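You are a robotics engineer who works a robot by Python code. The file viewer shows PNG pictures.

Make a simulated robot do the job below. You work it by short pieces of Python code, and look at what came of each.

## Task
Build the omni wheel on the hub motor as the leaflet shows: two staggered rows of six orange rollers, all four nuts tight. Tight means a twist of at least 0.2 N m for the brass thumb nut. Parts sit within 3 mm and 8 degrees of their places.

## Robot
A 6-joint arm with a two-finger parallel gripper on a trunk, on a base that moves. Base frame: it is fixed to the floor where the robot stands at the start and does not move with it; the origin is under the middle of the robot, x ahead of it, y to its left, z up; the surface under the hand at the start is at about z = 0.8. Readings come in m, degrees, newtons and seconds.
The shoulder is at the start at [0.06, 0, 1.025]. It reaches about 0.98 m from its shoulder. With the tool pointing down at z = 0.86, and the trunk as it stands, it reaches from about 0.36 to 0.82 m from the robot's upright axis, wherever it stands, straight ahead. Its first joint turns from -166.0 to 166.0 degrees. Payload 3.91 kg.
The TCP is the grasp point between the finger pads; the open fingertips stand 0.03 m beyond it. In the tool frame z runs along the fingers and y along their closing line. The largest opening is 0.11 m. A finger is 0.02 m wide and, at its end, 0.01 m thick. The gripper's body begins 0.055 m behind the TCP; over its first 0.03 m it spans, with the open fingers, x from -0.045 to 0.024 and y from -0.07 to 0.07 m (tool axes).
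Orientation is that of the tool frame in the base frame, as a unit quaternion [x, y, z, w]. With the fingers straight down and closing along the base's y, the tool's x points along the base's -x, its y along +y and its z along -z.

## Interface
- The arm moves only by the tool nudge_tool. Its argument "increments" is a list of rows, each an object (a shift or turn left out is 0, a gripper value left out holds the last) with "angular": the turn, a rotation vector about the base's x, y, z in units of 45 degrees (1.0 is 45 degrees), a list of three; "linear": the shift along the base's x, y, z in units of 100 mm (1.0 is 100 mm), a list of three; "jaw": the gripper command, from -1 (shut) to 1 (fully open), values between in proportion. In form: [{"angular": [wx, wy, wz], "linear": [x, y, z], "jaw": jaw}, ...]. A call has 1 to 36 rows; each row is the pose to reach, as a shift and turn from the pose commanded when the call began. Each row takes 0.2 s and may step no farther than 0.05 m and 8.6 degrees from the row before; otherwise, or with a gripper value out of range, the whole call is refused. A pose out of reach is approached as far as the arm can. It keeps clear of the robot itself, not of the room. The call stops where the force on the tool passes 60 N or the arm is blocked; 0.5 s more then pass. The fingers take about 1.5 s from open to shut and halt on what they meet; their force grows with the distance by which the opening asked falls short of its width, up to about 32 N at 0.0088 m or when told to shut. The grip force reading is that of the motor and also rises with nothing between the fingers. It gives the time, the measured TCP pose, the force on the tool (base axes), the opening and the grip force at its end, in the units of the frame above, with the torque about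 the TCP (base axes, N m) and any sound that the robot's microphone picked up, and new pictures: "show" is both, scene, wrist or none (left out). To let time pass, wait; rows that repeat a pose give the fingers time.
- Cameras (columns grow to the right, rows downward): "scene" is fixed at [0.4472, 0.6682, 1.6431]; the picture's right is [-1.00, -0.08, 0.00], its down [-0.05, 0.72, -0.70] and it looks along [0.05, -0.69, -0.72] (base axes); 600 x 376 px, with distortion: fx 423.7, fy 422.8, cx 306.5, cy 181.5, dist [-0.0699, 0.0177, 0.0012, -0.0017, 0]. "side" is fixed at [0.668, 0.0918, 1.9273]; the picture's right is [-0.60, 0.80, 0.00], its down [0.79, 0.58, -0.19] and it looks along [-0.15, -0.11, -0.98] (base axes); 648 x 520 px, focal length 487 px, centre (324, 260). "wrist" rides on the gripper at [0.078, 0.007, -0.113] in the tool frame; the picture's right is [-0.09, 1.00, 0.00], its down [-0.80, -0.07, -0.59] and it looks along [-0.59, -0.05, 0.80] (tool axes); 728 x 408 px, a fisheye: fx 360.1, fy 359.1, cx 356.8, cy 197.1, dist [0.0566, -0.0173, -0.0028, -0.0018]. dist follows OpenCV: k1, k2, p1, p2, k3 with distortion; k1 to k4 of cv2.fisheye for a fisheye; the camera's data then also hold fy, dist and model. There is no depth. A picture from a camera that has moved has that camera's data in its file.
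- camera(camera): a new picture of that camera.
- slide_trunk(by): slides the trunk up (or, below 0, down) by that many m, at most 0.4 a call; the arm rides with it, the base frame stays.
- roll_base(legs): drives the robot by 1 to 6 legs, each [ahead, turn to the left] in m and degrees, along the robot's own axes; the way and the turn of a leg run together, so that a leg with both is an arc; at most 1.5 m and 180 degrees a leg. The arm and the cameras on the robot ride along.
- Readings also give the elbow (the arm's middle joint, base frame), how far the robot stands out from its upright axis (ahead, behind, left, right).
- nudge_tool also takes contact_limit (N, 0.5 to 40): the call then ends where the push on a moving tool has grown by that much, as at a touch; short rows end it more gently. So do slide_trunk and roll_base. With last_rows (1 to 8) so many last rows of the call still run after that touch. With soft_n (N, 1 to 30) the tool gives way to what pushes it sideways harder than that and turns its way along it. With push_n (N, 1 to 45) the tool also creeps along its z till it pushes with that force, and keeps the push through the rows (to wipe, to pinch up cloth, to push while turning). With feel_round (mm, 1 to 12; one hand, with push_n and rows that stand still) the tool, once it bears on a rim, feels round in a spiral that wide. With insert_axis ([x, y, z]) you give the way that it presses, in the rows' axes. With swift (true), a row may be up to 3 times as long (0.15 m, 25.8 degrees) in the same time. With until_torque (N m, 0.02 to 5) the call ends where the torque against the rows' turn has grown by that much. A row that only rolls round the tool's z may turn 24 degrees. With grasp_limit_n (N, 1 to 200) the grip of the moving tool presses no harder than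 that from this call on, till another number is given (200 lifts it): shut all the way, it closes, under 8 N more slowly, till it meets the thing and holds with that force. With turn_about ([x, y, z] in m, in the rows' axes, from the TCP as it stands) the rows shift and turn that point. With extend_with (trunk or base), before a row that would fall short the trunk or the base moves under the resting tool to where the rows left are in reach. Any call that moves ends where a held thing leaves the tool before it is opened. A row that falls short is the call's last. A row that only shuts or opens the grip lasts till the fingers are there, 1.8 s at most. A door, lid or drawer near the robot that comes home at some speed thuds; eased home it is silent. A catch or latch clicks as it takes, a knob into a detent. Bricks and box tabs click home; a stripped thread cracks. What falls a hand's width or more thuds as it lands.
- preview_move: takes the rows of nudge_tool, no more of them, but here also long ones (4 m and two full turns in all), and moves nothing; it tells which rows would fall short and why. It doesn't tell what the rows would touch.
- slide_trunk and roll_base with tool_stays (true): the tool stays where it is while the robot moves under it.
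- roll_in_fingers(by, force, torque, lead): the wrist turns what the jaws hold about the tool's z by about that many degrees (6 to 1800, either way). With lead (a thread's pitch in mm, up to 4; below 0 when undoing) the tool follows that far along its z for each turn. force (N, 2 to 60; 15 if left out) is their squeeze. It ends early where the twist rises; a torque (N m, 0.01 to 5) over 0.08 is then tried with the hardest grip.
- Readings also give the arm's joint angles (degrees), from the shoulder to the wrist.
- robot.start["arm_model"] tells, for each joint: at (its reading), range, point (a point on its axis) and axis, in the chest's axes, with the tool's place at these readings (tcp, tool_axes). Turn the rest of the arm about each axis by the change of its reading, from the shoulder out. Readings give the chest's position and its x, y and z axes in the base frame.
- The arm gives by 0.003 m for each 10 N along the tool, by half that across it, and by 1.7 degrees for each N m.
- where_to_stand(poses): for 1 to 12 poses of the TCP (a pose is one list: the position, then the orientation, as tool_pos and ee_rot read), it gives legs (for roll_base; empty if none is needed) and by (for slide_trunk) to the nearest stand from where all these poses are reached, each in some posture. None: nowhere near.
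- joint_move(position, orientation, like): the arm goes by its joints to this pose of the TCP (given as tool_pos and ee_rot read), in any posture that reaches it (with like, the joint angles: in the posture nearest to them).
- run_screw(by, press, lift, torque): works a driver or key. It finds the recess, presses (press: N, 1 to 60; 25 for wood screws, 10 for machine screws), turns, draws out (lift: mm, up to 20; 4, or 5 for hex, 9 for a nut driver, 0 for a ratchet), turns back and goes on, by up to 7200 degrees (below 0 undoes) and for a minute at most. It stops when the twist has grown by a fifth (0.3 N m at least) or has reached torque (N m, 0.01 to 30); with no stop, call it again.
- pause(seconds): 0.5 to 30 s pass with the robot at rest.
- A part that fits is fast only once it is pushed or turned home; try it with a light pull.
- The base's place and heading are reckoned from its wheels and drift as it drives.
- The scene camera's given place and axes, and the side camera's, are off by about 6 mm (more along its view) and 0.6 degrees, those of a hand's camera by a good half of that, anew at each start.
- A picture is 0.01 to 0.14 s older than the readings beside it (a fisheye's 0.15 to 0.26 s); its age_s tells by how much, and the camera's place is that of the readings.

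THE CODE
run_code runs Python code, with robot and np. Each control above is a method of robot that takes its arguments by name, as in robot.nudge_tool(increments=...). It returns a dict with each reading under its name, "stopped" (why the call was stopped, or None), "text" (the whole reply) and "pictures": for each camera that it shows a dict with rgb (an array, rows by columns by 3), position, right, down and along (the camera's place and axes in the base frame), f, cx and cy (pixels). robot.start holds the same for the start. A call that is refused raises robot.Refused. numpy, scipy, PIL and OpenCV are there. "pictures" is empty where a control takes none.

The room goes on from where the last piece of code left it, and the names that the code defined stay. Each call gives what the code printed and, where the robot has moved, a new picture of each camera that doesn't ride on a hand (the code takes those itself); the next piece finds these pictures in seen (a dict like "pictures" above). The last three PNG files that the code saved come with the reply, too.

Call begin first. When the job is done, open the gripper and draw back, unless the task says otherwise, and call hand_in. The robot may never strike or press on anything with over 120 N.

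Request:
begin()

```text
The code runs in /workdir/runs/start0.
time: 0.0
tool_pos: [0.3487, -0.2447, 1.1105]
ee_rot: [0.0, 1.0, 0.0, 0.0]
ft_force: [0.2, 0.2, -0.4]
moment: [-0.01, 0.01, -0.01]
opening: 0.1101
grasp_force: 0.1
joint angles: [40.3, -2.0, 0.0, 115.2, 0.0, 66.8, -40.3]
elbow: [0.077, -0.014, 1.4274]
trunk travel left (down, up): [-0.45, 0.16]
robot x, y, heading: [0.0002, 0.0004, -0.0]
stands out: [0.404, 0.26, 0.263, 0.315]
chest position: [-0.0004, 0.0, 1.0261]
chest axes: [[1.0, 0.0001, 0.0], [-0.0001, 1.0, 0.0], [0.0, 0.0, 1.0]]
at 0 s; pictures: scene, side
```

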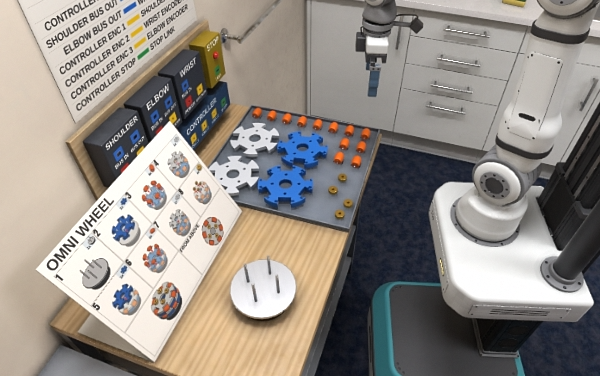

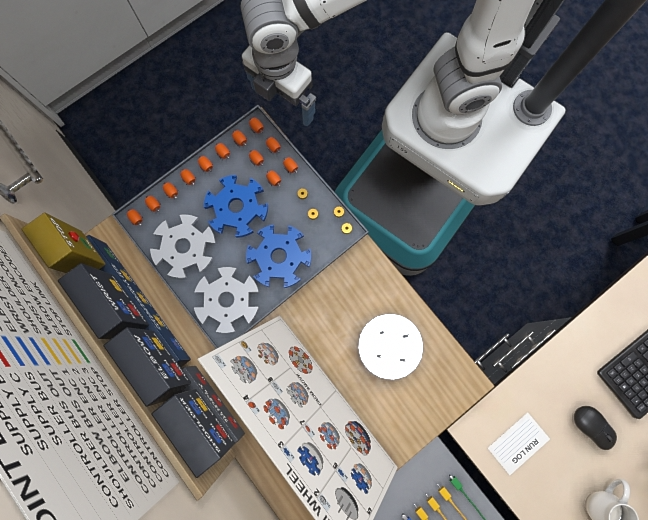

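```python
import pprint
from PIL import Image
def show(d, k=None):
    for kk,v in d.items():
        if kk=='pictures':
            for n,p in v.items():
                print(n,{a:(b if a!='rgb' else b.shape) for a,b in p.items()})
        else: print(kk, v)
show(robot.start)
r=robot.camera(camera='wrist')
show(r)
Image.fromarray(r['pictures']['wrist']['rgb']).save('w0.png')
s=robot.start['pictures']['scene']['rgb']
Image.fromarray(s[110:376,20:320]).resize((1200,1064),Image.LANCZOS).save('s0.png')
s=robot.start['pictures']['side']['rgb']
Image.fromarray(s[90:390,100:440]).resize((1360,1200),Image.LANCZOS).save('s1.png')
```

```text
stopped None
text time: 0.0
tool_pos: [0.3487, -0.2447, 1.1105]
ee_rot: [0.0, 1.0, 0.0, 0.0]
ft_force: [0.2, 0.2, -0.4]
moment: [-0.01, 0.01, -0.01]
opening: 0.1101
grasp_force: 0.1
joint angles: [40.3, -2.0, 0.0, 115.2, 0.0, 66.8, -40.3]
elbow: [0.077, -0.014, 1.4274]
trunk travel left (down, up): [-0.45, 0.16]
robot x, y, heading: [0.0002, 0.0004, -0.0]
stands out: [0.404, 0.26, 0.263, 0.315]
chest position: [-0.0004, 0.0, 1.0261]
chest axes: [[1.0, 0.0001, 0.0], [-0.0001, 1.0, 0.0], [0.0, 0.0, 1.0]]
time 0.0
tool_pos [0.3487, -0.2447, 1.1105]
ee_rot [0.0, 1.0, 0.0, 0.0]
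ft_force [0.2, 0.2, -0.4]
moment [-0.01, 0.01, -0.01]
opening 0.1101
grasp_force 0.1
joint angles [40.3, -2.0, 0.0, 115.2, 0.0, 66.8, -40.3]
elbow [0.077, -0.014, 1.4274]
trunk travel left (down, up) [-0.45, 0.16]
robot x, y, heading [0.0002, 0.0004, -0.0]
stands out [0.404, 0.26, 0.263, 0.315]
chest position [-0.0004, 0.0, 1.0261]
chest axes [[1.0, 0.0001, 0.0], [-0.0001, 1.0, 0.0], [0.0, 0.0, 1.0]]
scene {'position': array([0.4472, 0.6682, 1.6431]), 'right': array([-0.9971, -0.0759,  0.    ]), 'down': array([-0.0545,  0.7161, -0.6958]), 'along': array([ 0.0528, -0.6938, -0.7182]), 'f': 423.7, 'cx': 306.5, 'cy': 181.5, 'fy': 422.8, 'dist': array([-0.0699,  0.0177,  0.0012, -0.0017,  0.    ]), 'model': 'radial', 'age_s': 0.033, 'rgb': (376, 600, 3)}
wrist {'position': array([ 0.2685, -0.2368,  1.2233]), 'right': array([ 8.710e-02,  9.962e-01, -5.000e-04]), 'down': array([ 0.8007, -0.0697,  0.595 ]), 'along': array([ 0.5927, -0.0522, -0.8037]), 'f': 360.1, 'cx': 356.8, 'cy': 197.1, 'fy': 359.1, 'dist': array([ 0.0566, -0.0173, -0.0028, -0.0018]), 'model': 'fisheye', 'age_s': 0.2, 'rgb': (408, 728, 3)}
side {'position': array([0.668 , 0.0918, 1.9273]), 'right': array([-0.5955,  0.8033,  0.    ]), 'down': array([ 0.7889,  0.5848, -0.1886]), 'along': array([-0.1515, -0.1123, -0.9821]), 'f': 487.1, 'cx': 324.0, 'cy': 260.0, 'age_s': 0.042, 'rgb': (520, 648, 3)}
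arm_model {'at': [40.32, -2.02, 0.0, 115.24, -0.01, 66.78, -40.32], 'range': [[-164.0, 164.0], [-84.0, 118.0], [0.0, 0.0], [2.0, 147.0], [-164.0, 164.0], [-115.0, 115.0], [-172.0, 172.0]], 'point': [[0.06, 0.0, -0.1598], [0.06, 0.0, 0.0002], [0.0567, 0.0027, 0.1201], [0.078, -0.0153, 0.4012], [0.1723, -0.0954, 0.3893], [0.3486, -0.245, 0.2901], [0.3486, -0.245, 0.2201]], 'axis': [[0.0, 0.0, -1.0], [0.647, 0.7625, 0.0], [0.0, 0.0, 0.0], [0.647, 0.7625, 0.0], [0.7008, -0.5946, -0.3942], [0.647, 0.7625, -0.0001], [0.0, -0.0001, -1.0]], 'slides': [False, False, False, False, False, False, False], 'tcp': [0.3486, -0.245, 0.0851], 'tool_axes': [[-1.0, -0.0001, 0.0], [-0.0001, 1.0, -0.0001], [0.0, -0.0001, -1.0]]}
stopped None
text taken
taken 
wrist {'position': array([ 0.2685, -0.2368,  1.2233]), 'right': array([ 8.710e-02,  9.962e-01, -5.000e-04]), 'down': array([ 0.8007, -0.0697,  0.595 ]), 'along': array([ 0.5927, -0.0522, -0.8037]), 'f': 360.1, 'cx': 356.8, 'cy': 197.1, 'fy': 359.1, 'dist': array([ 0.0566, -0.0173, -0.0028, -0.0018]), 'model': 'fisheye', 'age_s': 0.2, 'rgb': (408, 728, 3)}
at 0 s; pictures: w0.png, s0.png, s1.png
```

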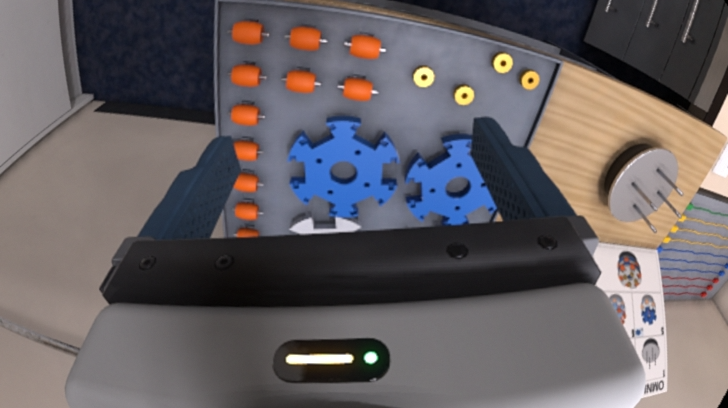

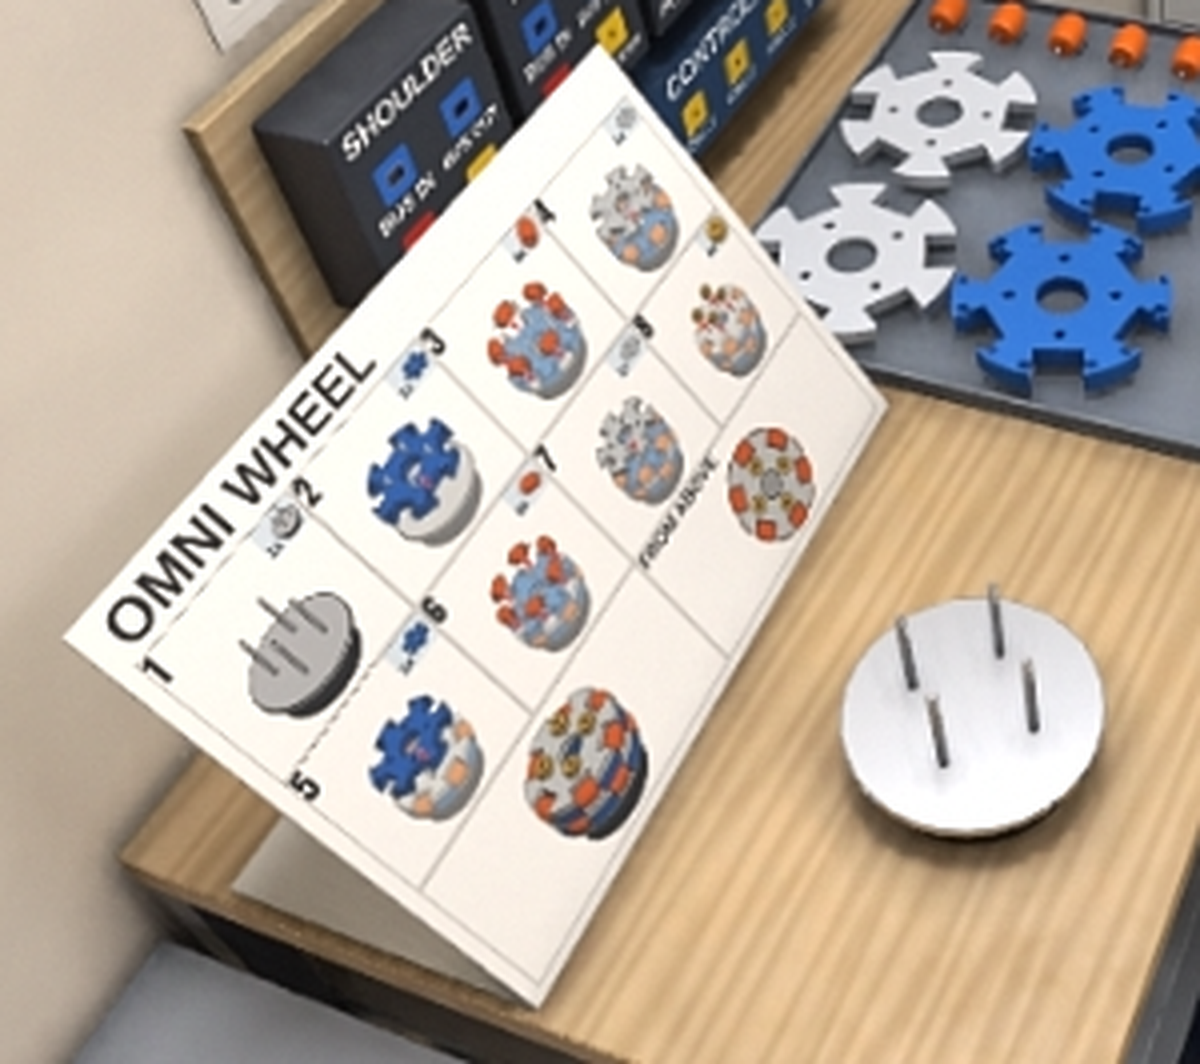

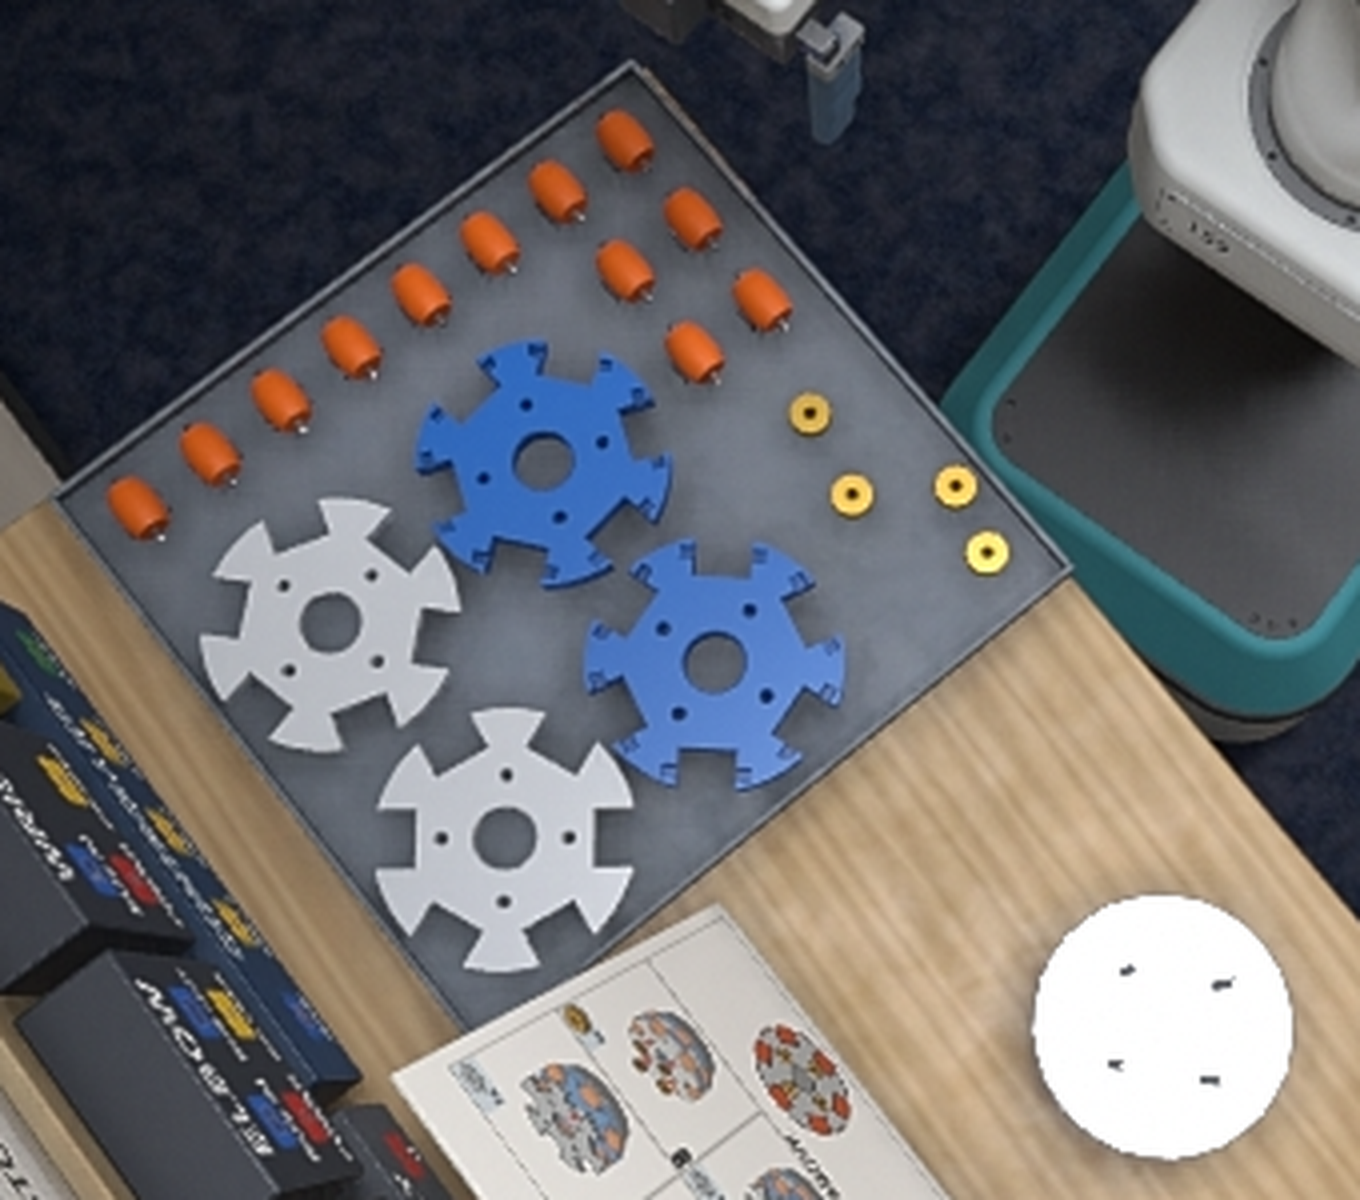

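```python
import cv2, time
from scipy.spatial.transform import Rotation as Rot
np.set_printoptions(precision=4,suppress=True,linewidth=160)
def camR(p): return np.array([p['right'],p['down'],p['along']]).T   # cam->base
def proj(p,P):
    P=np.atleast_2d(np.array(P,float)); q=(P-p['position'])@camR(p)
    fx=p['f'];fy=p.get('fy',fx);m=p.get('model')
    if m=='fisheye':
        r=np.hypot(q[:,0],q[:,1]);th=np.arctan2(r,q[:,2]);k=p['dist']
        td=th*(1+k[0]*th**2+k[1]*th**4+k[2]*th**6+k[3]*th**8)
        s=td/np.maximum(r,1e-12);x=q[:,0]*s;y=q[:,1]*s
    else:
        x=q[:,0]/q[:,2];y=q[:,1]/q[:,2]
        if m=='radial':
            k1,k2,p1,p2,k3=p['dist'];r2=x*x+y*y;c=1+k1*r2+k2*r2**2+k3*r2**3
            x,y=x*c+2*p1*x*y+p2*(r2+2*x*x),y*c+p1*(r2+2*y*y)+2*p2*x*y
    return np.stack([fx*x+p['cx'],fy*y+p['cy']],1)
def ray(p,uv):
    uv=np.atleast_2d(np.array(uv,float));fx=p['f'];fy=p.get('fy',fx);m=p.get('model')
    x=(uv[:,0]-p['cx'])/fx;y=(uv[:,1]-p['cy'])/fy
    if m=='fisheye':
        td=np.hypot(x,y);th=td.copy();k=p['dist']
        for _ in range(20):
            f=th*(1+k[0]*th**2+k[1]*th**4+k[2]*th**6+k[3]*th**8)-td
            th-=f/(1+3*k[0]*th**2+5*k[1]*th**4+7*k[2]*th**6+9*k[3]*th**8)
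        s=np.sin(th)/np.maximum(td,1e-12);d=np.stack([x*s,y*s,np.cos(th)],1)
    else:
        if m=='radial':
            u=cv2.undistortPoints(np.stack([x,y],1)[:,None],np.eye(3),p['dist'])[:,0];x,y=u[:,0],u[:,1]
        d=np.stack([x,y,np.ones_like(x)],1);d/=np.linalg.norm(d,axis=1)[:,None]
    return d@camR(p).T
def onz(p,uv,z):
    d=ray(p,uv);t=(z-p['position'][2])/d[:,2];return p['position']+d*t[:,None]
def tri(obs):
    A=np.zeros((3,3));b=np.zeros(3)
    for p,uv in obs:
        d=ray(p,uv)[0];M=np.eye(3)-np.outer(d,d);A+=M;b+=M@p['position']
    X=np.linalg.solve(A,b);return X,[ (proj(p,X)[0]-uv).round(1) for p,uv in obs]
S0=robot.start['pictures']
def sd(x,y): return (x/4+100-0.375,y/4+90-0.375)
def sc(x,y): return (x/4+20-0.375,y/4+110-0.375)
print('hub',tri([(S0['side'],sd(1163,1026)),(S0['scene'],sc(972,712))]))
print('blue2',tri([(S0['side'],sd(716,662)),(S0['scene'],sc(1062,296))]))
print('blue1',tri([(S0['side'],sd(544,461)),(S0['scene'],sc(1130,148))]))
print('w1',tri([(S0['side'],sd(331,622)),(S0['scene'],sc(939,110))]))
print('w2',tri([(S0['side'],sd(504,837)),(S0['scene'],sc(851,255))]))
print('leaf TR',tri([(S0['side'],sd(392,1075)),(S0['scene'],sc(598,45))]))
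print('leaf BR',tri([(S0['side'],sd(718,905)),(S0['scene'],sc(888,405))]))
print('leaf BL',tri([(S0['side'],(398,467)),(S0['scene'],sc(538,1007))]))
print(onz(S0['side'],[sd(55,495),sd(633,62),sd(1072,568)],0.81))
print(onz(S0['side'],[sd(625,140),sd(138,508),sd(810,413),sd(987,552)],0.81))
```

```text
hub (array([0.5724, 0.203 , 0.8245]), [array([-0.7,  2.6]), array([ 2.6, -0.7])])
blue2 (array([ 0.5578, -0.1248,  0.8132]), [array([-1.1,  3.4]), array([ 2.9, -0.8])])
blue1 (array([ 0.5233, -0.2805,  0.814 ]), [array([-1.3,  3.8]), array([ 3.1, -0.9])])
w1 (array([ 0.6741, -0.3224,  0.8059]), [array([-1.2,  3.9]), array([ 3. , -0.8])])
w2 (array([ 0.7116, -0.1618,  0.804 ]), [array([-1.1,  3.5]), array([ 2.9, -0.7])])
leaf TR (array([ 0.8143, -0.0806,  1.0463]), [array([-1. ,  3.7]), array([ 2.9, -0.4])])
leaf BR (array([ 0.667 , -0.0415,  0.7856]), [array([-0.8,  2.7]), array([ 2.4, -0.6])])
leaf BL (array([0.7716, 0.3697, 0.7927]), [array([-0.3,  2.1]), array([ 2.3, -0.6])])
[[ 0.7033 -0.5058  0.81  ]
 [ 0.2785 -0.4017  0.81  ]
 [ 0.3795  0.0062  0.81  ]]
[[ 0.3225 -0.3735  0.81  ]
 [ 0.68   -0.4609  0.81  ]
 [ 0.3952 -0.1758  0.81  ]
 [ 0.4015 -0.0399  0.81  ]]
at 0 s; pictures: none, as the robot has not moved
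```

```python
ST={'r':robot.start}
def upd(r):
    if 'tool_pos' in r: ST['r']=r
    return r
def pos(): return np.array(ST['r']['tool_pos'],float)
def rot(): return Rot.from_quat(ST['r']['ee_rot'])
R0=Rot.from_quat([0,1,0,0])
def RD(yaw,tilt=0,roll=0):
    # tool down, turned by yaw about base z; tilt>0 swings fingers forward (away from camera side)
    return Rot.from_euler('z',yaw,degrees=True)*Rot.from_euler('y',-tilt,degrees=True)*Rot.from_euler('x',roll,degrees=True)*R0
def yawof(R=None):
    R=rot() if R is None else R
    y=R.as_matrix()[:,1];return np.degrees(np.arctan2(-y[0],y[1]))
def brief(r):
    print('t',r.get('time'),'pos',r.get('tool_pos'),'yaw %.2f'%yawof(Rot.from_quat(r['ee_rot'])),'F',r.get('ft_force'),'M',r.get('moment'),'op',r.get('opening'),'g',r.get('grasp_force'),'stop:',r.get('stopped'), {k:v for k,v in r.items() if 'sound' in k or 'heard' in k})
def jaw_of(w): return float(np.clip(w/0.11*2-1,-1,1))
def mkrows(dp,dw,step=0.03,astep=7,jaw=None,hold=0,ease=True):
    n=int(max(1,np.ceil(np.linalg.norm(dp)/step),np.ceil(np.degrees(np.linalg.norm(dw))/astep)))
    rows=[]
    for i in list(range(1,n+1))+[n]*hold:
        s=i/n;row={'linear':[float(v) for v in dp*s/0.1],'angular':[float(v) for v in np.degrees(dw*s)/45]}
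        if jaw is not None: row['jaw']=jaw
        rows.append(row)
    return rows
def goto(p=None,R=None,w=None,step=0.03,astep=7,hold=0,quiet=False,**kw):
    p=pos() if p is None else np.array(p,float);R=rot() if R is None else R
    while True:
        dp=p-pos();dw=(R*rot().inv()).as_rotvec()
        n=max(np.linalg.norm(dp)/step,np.degrees(np.linalg.norm(dw))/astep)
        f=min(1,(35-hold)/max(n,1e-9))
        r=upd(robot.nudge_tool(increments=mkrows(dp*f,dw*f,step,astep,None if w is None else jaw_of(w),hold if f==1 else 0),**kw))
        if f==1 or r['stopped']: break
    if not quiet or r['stopped']: brief(r)
    return r
def preview(p,R):
    dp=np.array(p)-pos();dw=(R*rot().inv()).as_rotvec()
    r=robot.preview_move(increments=mkrows(dp,dw,0.05,8)[:36]);print(r['text'])
def snap(name=None,cam='wrist',scale=1,flip=False):
    p=robot.camera(camera=cam)['pictures'][cam]
    p['tp']=pos();p['tR']=rot()
    if name:
        im=Image.fromarray(p['rgb'])
        if flip: im=im.rotate(180)
        if scale!=1: im=im.resize((int(im.width*scale),int(im.height*scale)),Image.LANCZOS)
        im.save(name+'.png')
    return p
Rl=RD(-14,35)
camt=np.array([0.078,0.007,-0.113])
cpos=np.array([0.52,0.21,1.13])
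pl=cpos-Rl.apply(camt);print(pl)
preview(pl,Rl)
```

```text
[0.6432 0.1721 1.0822]
every row is in reach
at 0 s; pictures: scene, side
```

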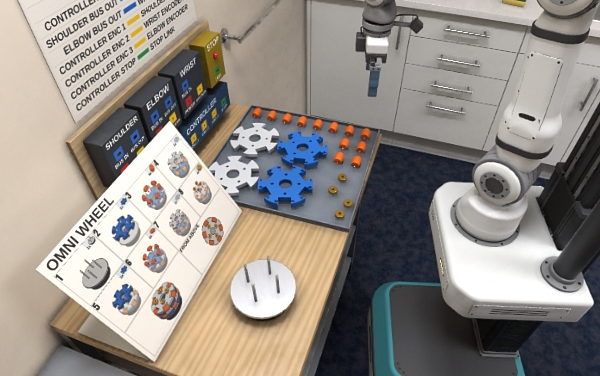

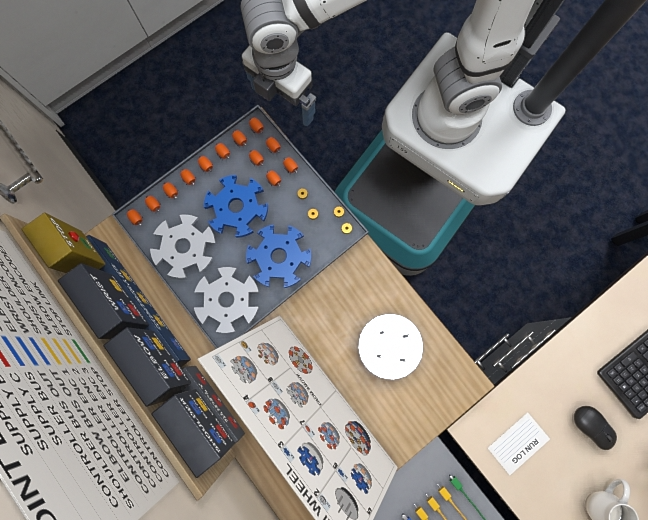

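```python
goto([0.45,0.0,1.12],RD(-7,15))
goto(pl,Rl)
p=snap('w1',scale=2,flip=True)
```

```text
t 2.4 pos [0.4498, -0.0002, 1.1183] yaw -7.07 F [-0.4, -0.7, -1.0] M [0.01, 0.01, 0.0] op 0.1101 g 0.2 stop: None {}
t 4.6 pos [0.6433, 0.1735, 1.0815] yaw -13.89 F [0.0, 1.1, 0.1] M [0.04, -0.01, 0.05] op 0.1101 g 0.0 stop: None {}
at 5 s; pictures: scene, side, w1.png
```

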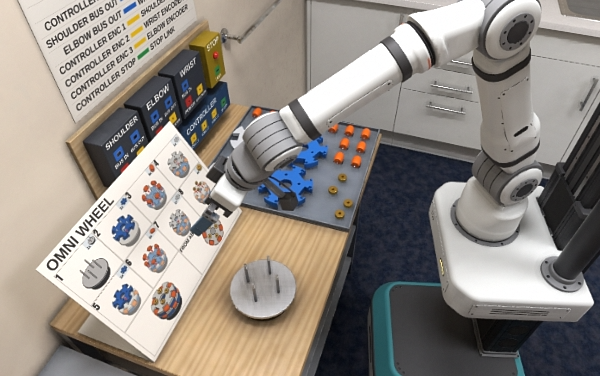

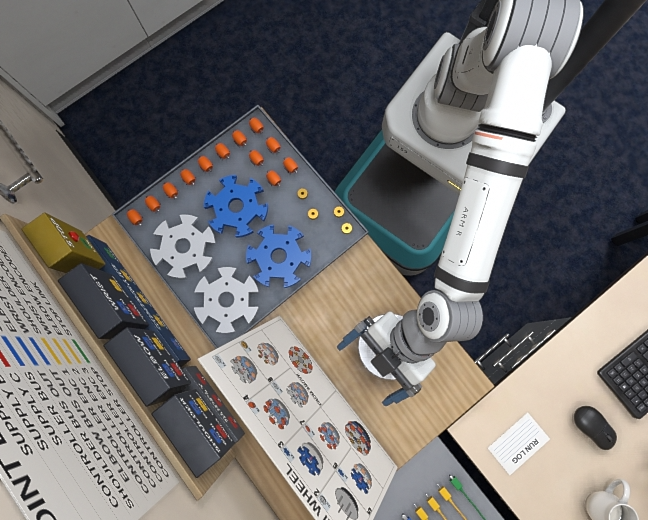

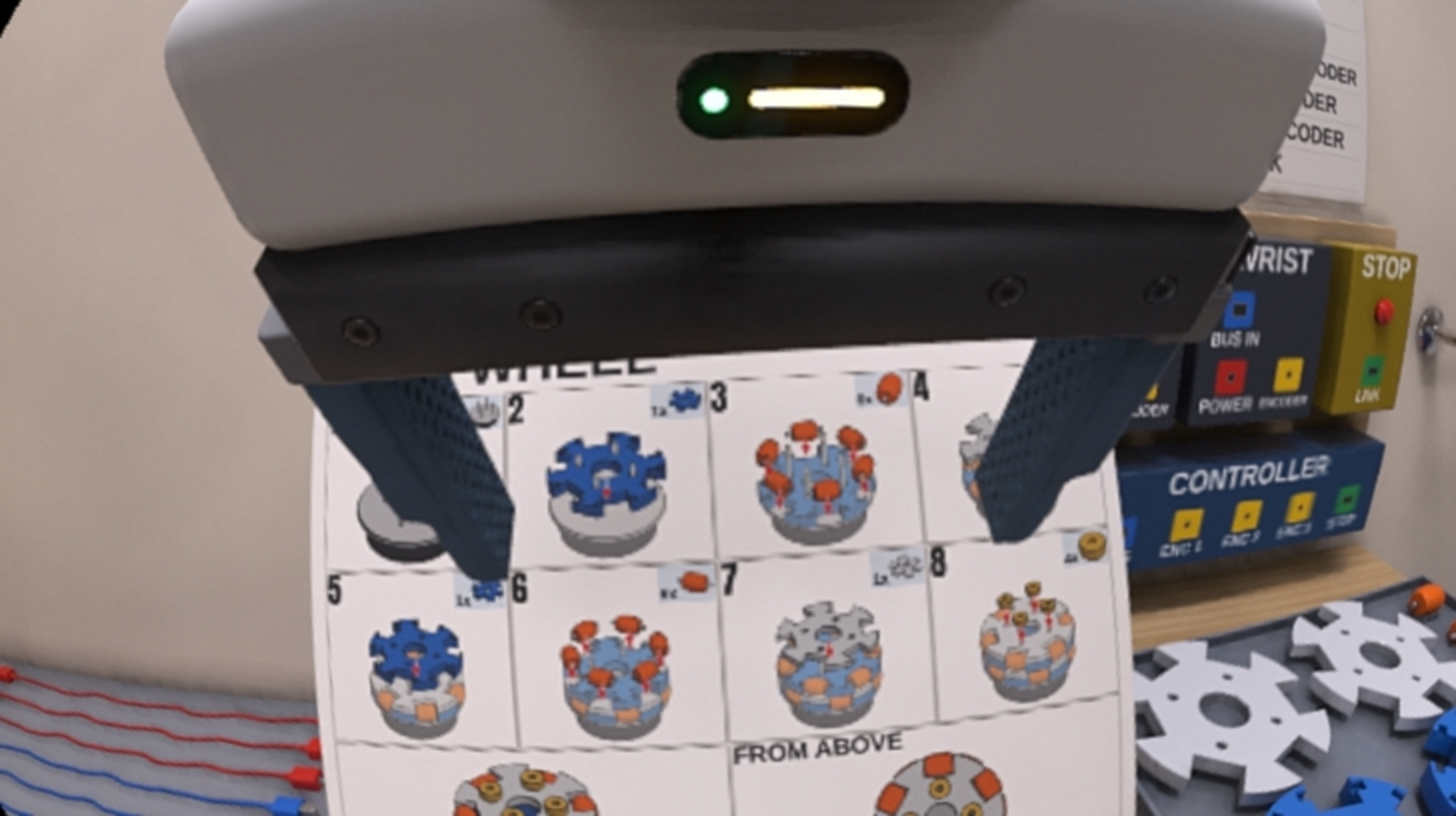

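```python
BR=np.array([0.667,-0.0415,0.79]);BL=np.array([0.7716,0.3697,0.79]);TR=np.array([0.8143,-0.0806,1.046])
eu=(BR-BL)/np.linalg.norm(BR-BL);ev=TR-BR;ev-=eu*(ev@eu);Hh=np.linalg.norm(ev);ev/=Hh;nn=np.cross(eu,ev);print(nn,Hh,np.linalg.norm(BR-BL))
def rect(p,O,ex,ey,W,H,res):
    xs,ys=np.meshgrid(np.arange(int(W/res))*res,np.arange(int(H/res))*res)
    P=O+xs.reshape(-1,1)*ex+ys.reshape(-1,1)*ey
    uv=proj(p,P).astype(np.float32).reshape(xs.shape+(2,))
    return cv2.remap(p['rgb'],uv[...,0],uv[...,1],cv2.INTER_CUBIC)
LP=[]
for i,(u,v) in enumerate([(0.11,0.255),(0.31,0.255)]):
    c=BL+eu*u+ev*v+nn*0.225
    goto(c-Rl.apply(camt),Rl)
    p=snap();LP.append(p)
    Image.fromarray(rect(p,BL+eu*(u-0.13)+ev*0.30,eu,-ev,0.26,0.22,0.0002)).save('l%d.png'%i)
```

```text
[-0.8328  0.2118  0.5115] 0.2979255006678998 0.4242954159544974
t 6.4 pos [0.8055, 0.2394, 1.0772] yaw -13.94 F [-1.0, -0.4, -0.3] M [0.0, 0.01, 0.01] op 0.1101 g 0.0 stop: None {}
t 8.5 pos [0.759, 0.046, 1.0777] yaw -14.02 F [-0.5, 0.8, 0.2] M [-0.01, 0.01, -0.01] op 0.1101 g 0.0 stop: None {}
at 9 s; pictures: scene, side, l0.png, l1.png
```

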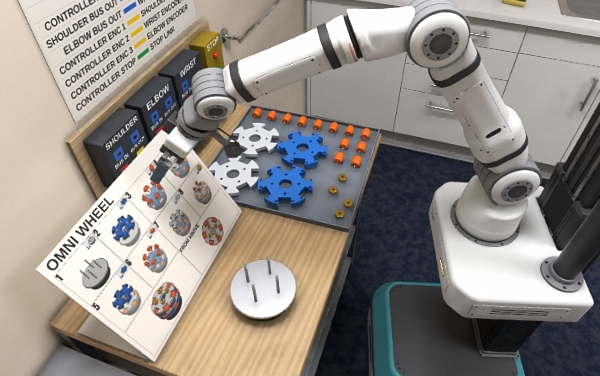

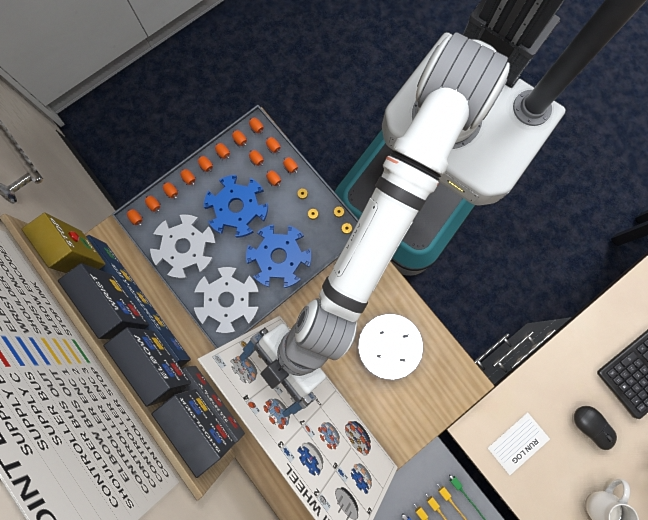

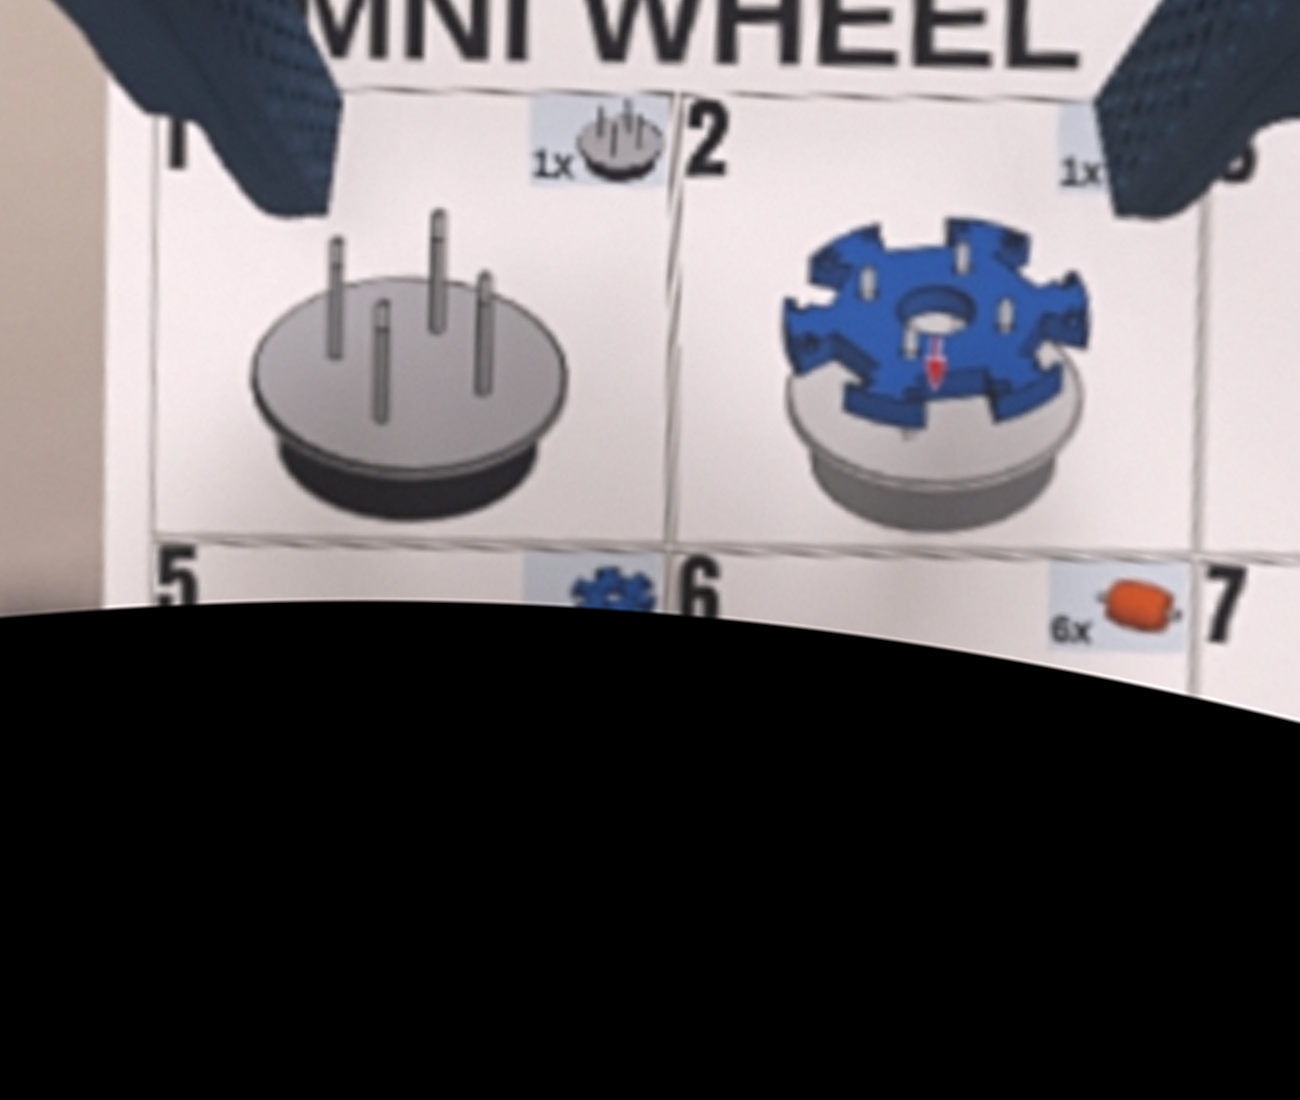

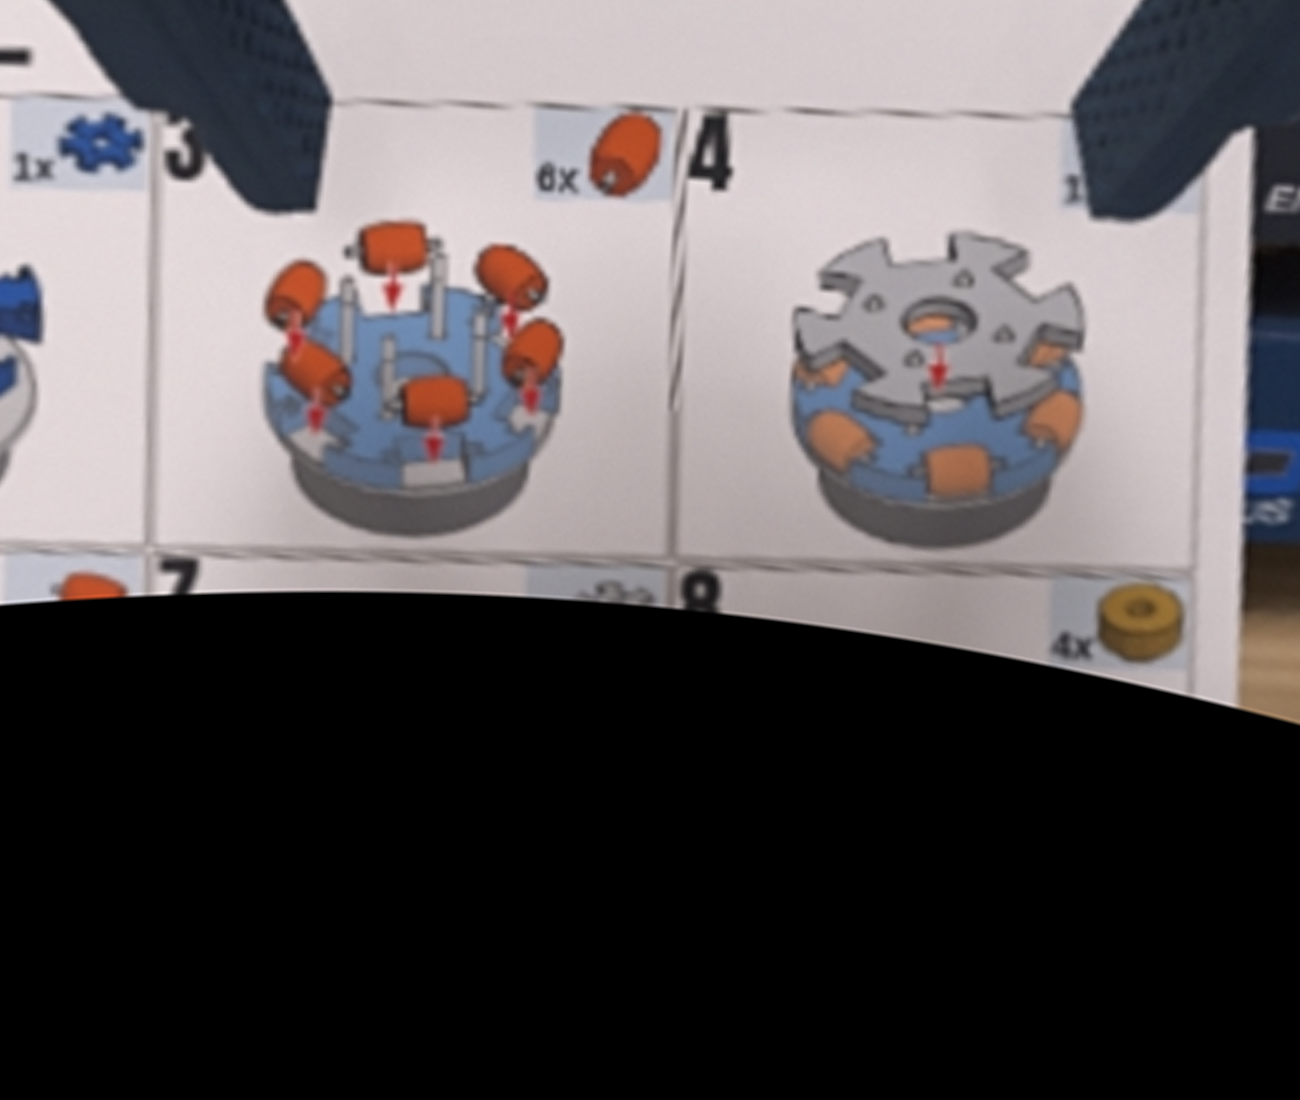

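```python
for i,(u,v) in enumerate([(0.31,0.165),(0.11,0.165)]):
    c=BL+eu*u+ev*v+nn*0.225
    goto(c-Rl.apply(camt),Rl)
    p=snap();LP.append(p)
    Image.fromarray(rect(p,BL+eu*(u-0.13)+ev*(v+0.03),eu,-ev,0.26,0.11,0.0002)).save('l%d.png'%i)
u,v=0.21,0.09
c=BL+eu*u+ev*v+nn*0.24
Rl2=RD(-14,30)
print(c,c-Rl2.apply(camt))
goto(c-Rl2.apply(camt),Rl2)
p=snap();LP.append(p)
Image.fromarray(rect(p,BL+eu*(0)+ev*(0.11),eu,-ev,0.42,0.12,0.00025)).save('l2.png')
```

```text
t 9.9 pos [0.7137, 0.0594, 0.9978] yaw -14.06 F [-0.9, -0.1, -0.4] M [0.03, -0.04, -0.01] op 0.1101 g 0.1 stop: None {}
t 11.7 pos [0.7613, 0.2508, 1.0002] yaw -14.02 F [-0.3, -0.1, -0.2] M [-0.01, -0.01, -0.01] op 0.1101 g 0.1 stop: None {}
[0.5646 0.2057 0.9901] [0.6833 0.1689 0.9312]
t 13.1 pos [0.6837, 0.1685, 0.9321] yaw -13.74 F [0.5, -0.3, 1.0] M [-0.01, 0.01, 0.02] op 0.1101 g 0.1 stop: None {}
at 13 s; pictures: scene, side, l0.png, l1.png, l2.png
```

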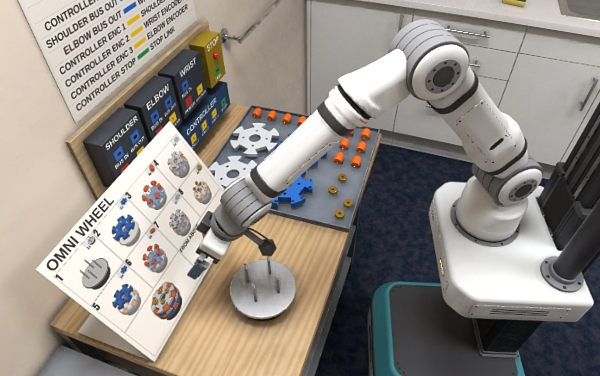

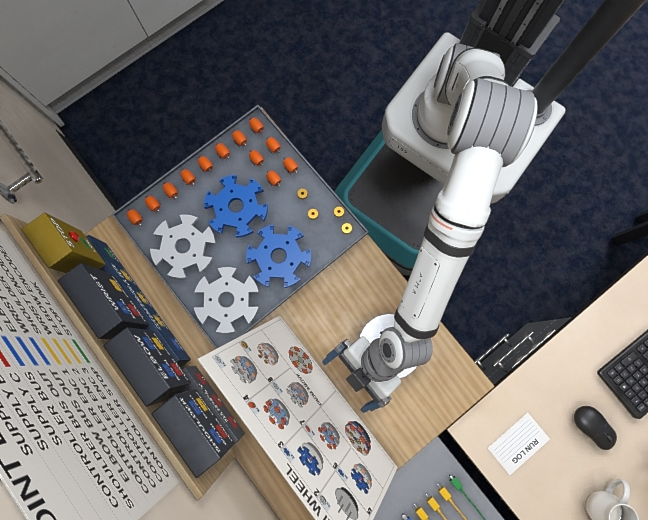

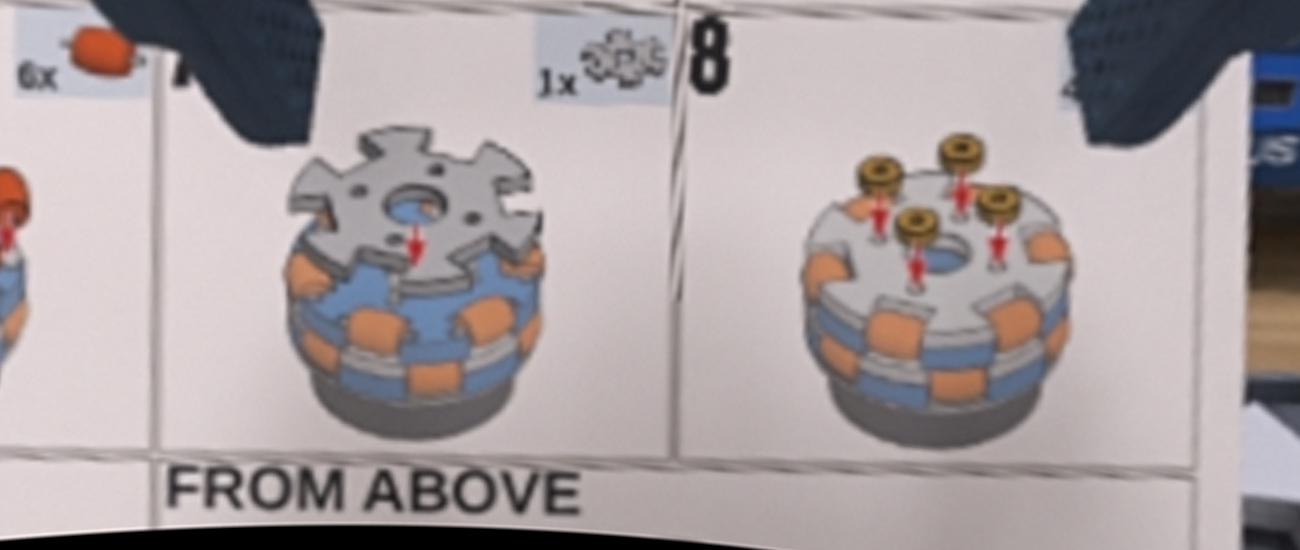

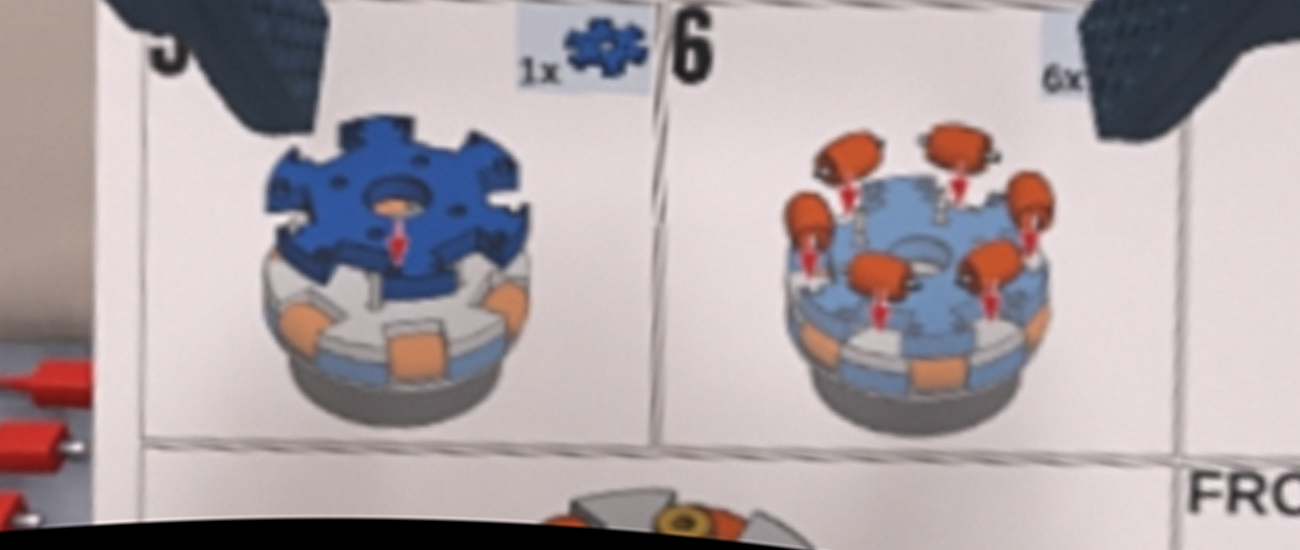

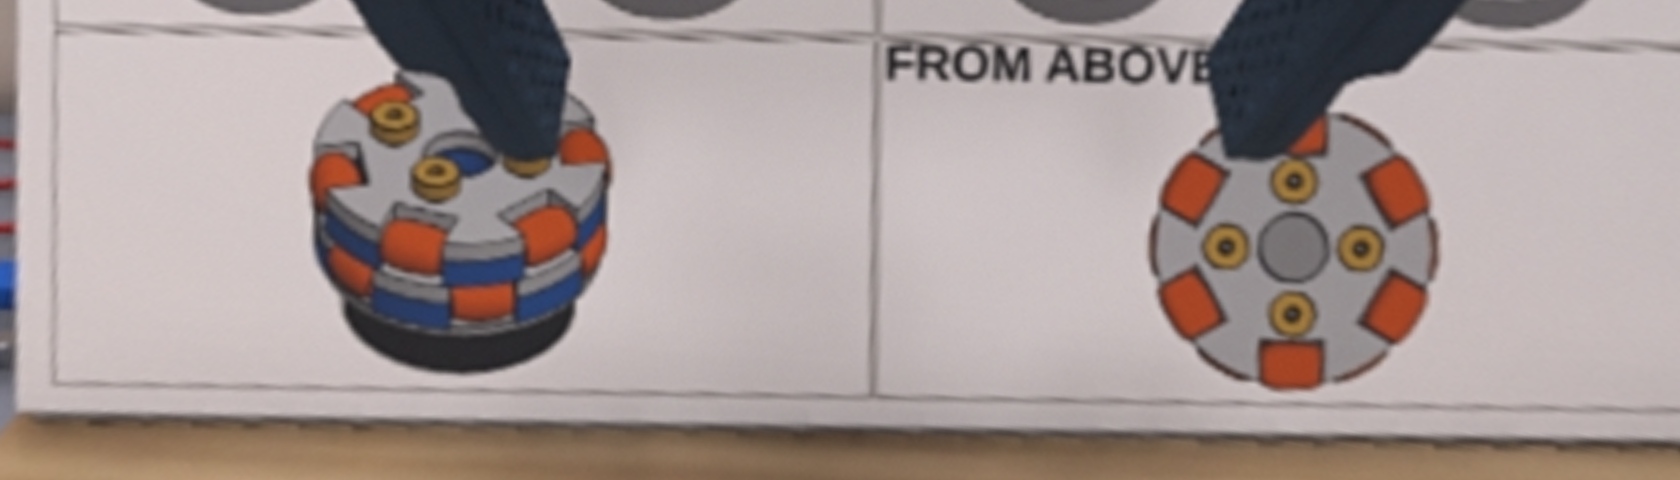

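```python
goto([0.60,0.19,1.0],RD(-14,15),quiet=True)
HP=[]
hub=np.array([0.572,0.203])
for yaw,z,off in [(0,0.95,0.02),(60,0.95,0.02),(120,0.95,0.02),(175,0.95,0.02),(90,1.02,0.03),(0,1.02,0.03),(-60,0.95,0.02),(-120,0.95,0.02)]:
    d=np.array([np.cos(np.radians(yaw)),np.sin(np.radians(yaw))])
    goto([*(hub-d*off),z],RD(yaw),hold=2)
    HP.append(snap())
def sheet(ps,name,cols=2,crop=(0,250,120,608),scale=1.5):
    ims=[np.array(Image.fromarray(p['rgb'][crop[0]:crop[1],crop[2]:crop[3]]).resize((int((crop[3]-crop[2])*scale),int((crop[1]-crop[0])*scale)),Image.LANCZOS)) for p in ps]
    while len(ims)%cols: ims.append(np.zeros_like(ims[0]))
    Image.fromarray(np.vstack([np.hstack(ims[i:i+cols]) for i in range(0,len(ims),cols)])).save(name+'.png')
sheet(HP,'h')
print(ST['r']['text'])
```

```text
t 15.7 pos [0.5528, 0.2025, 0.9517] yaw 0.00 F [-0.3, 0.3, 0.9] M [0.01, -0.03, 0.02] op 0.1101 g 0.1 stop: None {}
t 18.1 pos [0.5617, 0.1853, 0.9477] yaw 59.75 F [0.7, -0.8, 0.3] M [-0.01, 0.02, 0.0] op 0.1101 g 0.1 stop: None {}
t 20.4 pos [0.5829, 0.1855, 0.9503] yaw 120.00 F [-0.4, 0.6, 0.7] M [0.02, 0.03, 0.01] op 0.1101 g 0.1 stop: None {}
t 22.6 pos [0.5915, 0.2014, 0.9492] yaw 174.95 F [-0.4, 0.2, 0.7] M [-0.03, -0.02, -0.02] op 0.1101 g 0.0 stop: None {}
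t 25.7 pos [0.5722, 0.1733, 1.021] yaw 90.00 F [-1.2, -0.8, -0.6] M [-0.02, -0.03, -0.01] op 0.1101 g 0.0 stop: None {}
t 29.0 pos [0.5408, 0.2035, 1.02] yaw -0.00 F [-0.9, -0.3, -0.3] M [-0.03, 0.01, -0.03] op 0.1101 g 0.2 stop: None {}
t 31.4 pos [0.5629, 0.2197, 0.9509] yaw -60.00 F [-0.1, -0.2, -1.3] M [0.03, 0.0, -0.01] op 0.1101 g 0.0 stop: None {}
t 33.8 pos [0.583, 0.22, 0.9499] yaw -120.16 F [0.2, 0.0, -0.1] M [-0.01, 0.0, -0.01] op 0.1101 g 0.1 stop: None {}
time: 33.8
tool_pos: [0.583, 0.22, 0.9499]
ee_rot: [0.867, 0.499, -0.002, 0.001]
ft_force: [0.2, 0.0, -0.1]
mean force: [-0.52, 0.17, -0.28]
moment: [-0.01, 0.0, -0.01]
opening: 0.1101
grasp_force: 0.1
joint angles: [-22.9, 32.4, 0.0, 93.8, -0.1, 53.9, 143.0]
elbow: [0.2849, 0.0953, 1.3422]
joints allow a turn about the tool's z of: [30.0, -310.0]
trunk travel left (down, up): [-0.45, 0.16]
robot x, y, heading: [0.0002, 0.0004, -0.0]
stands out: [0.651, 0.26, 0.311, 0.263]
chest position: [-0.0003, 0.0, 1.0262]
chest axes: [[1.0, 0.0001, -0.0001], [-0.0001, 1.0, 0.0], [0.0001, 0.0, 1.0]]
at 34 s; pictures: scene, side, h.png
```

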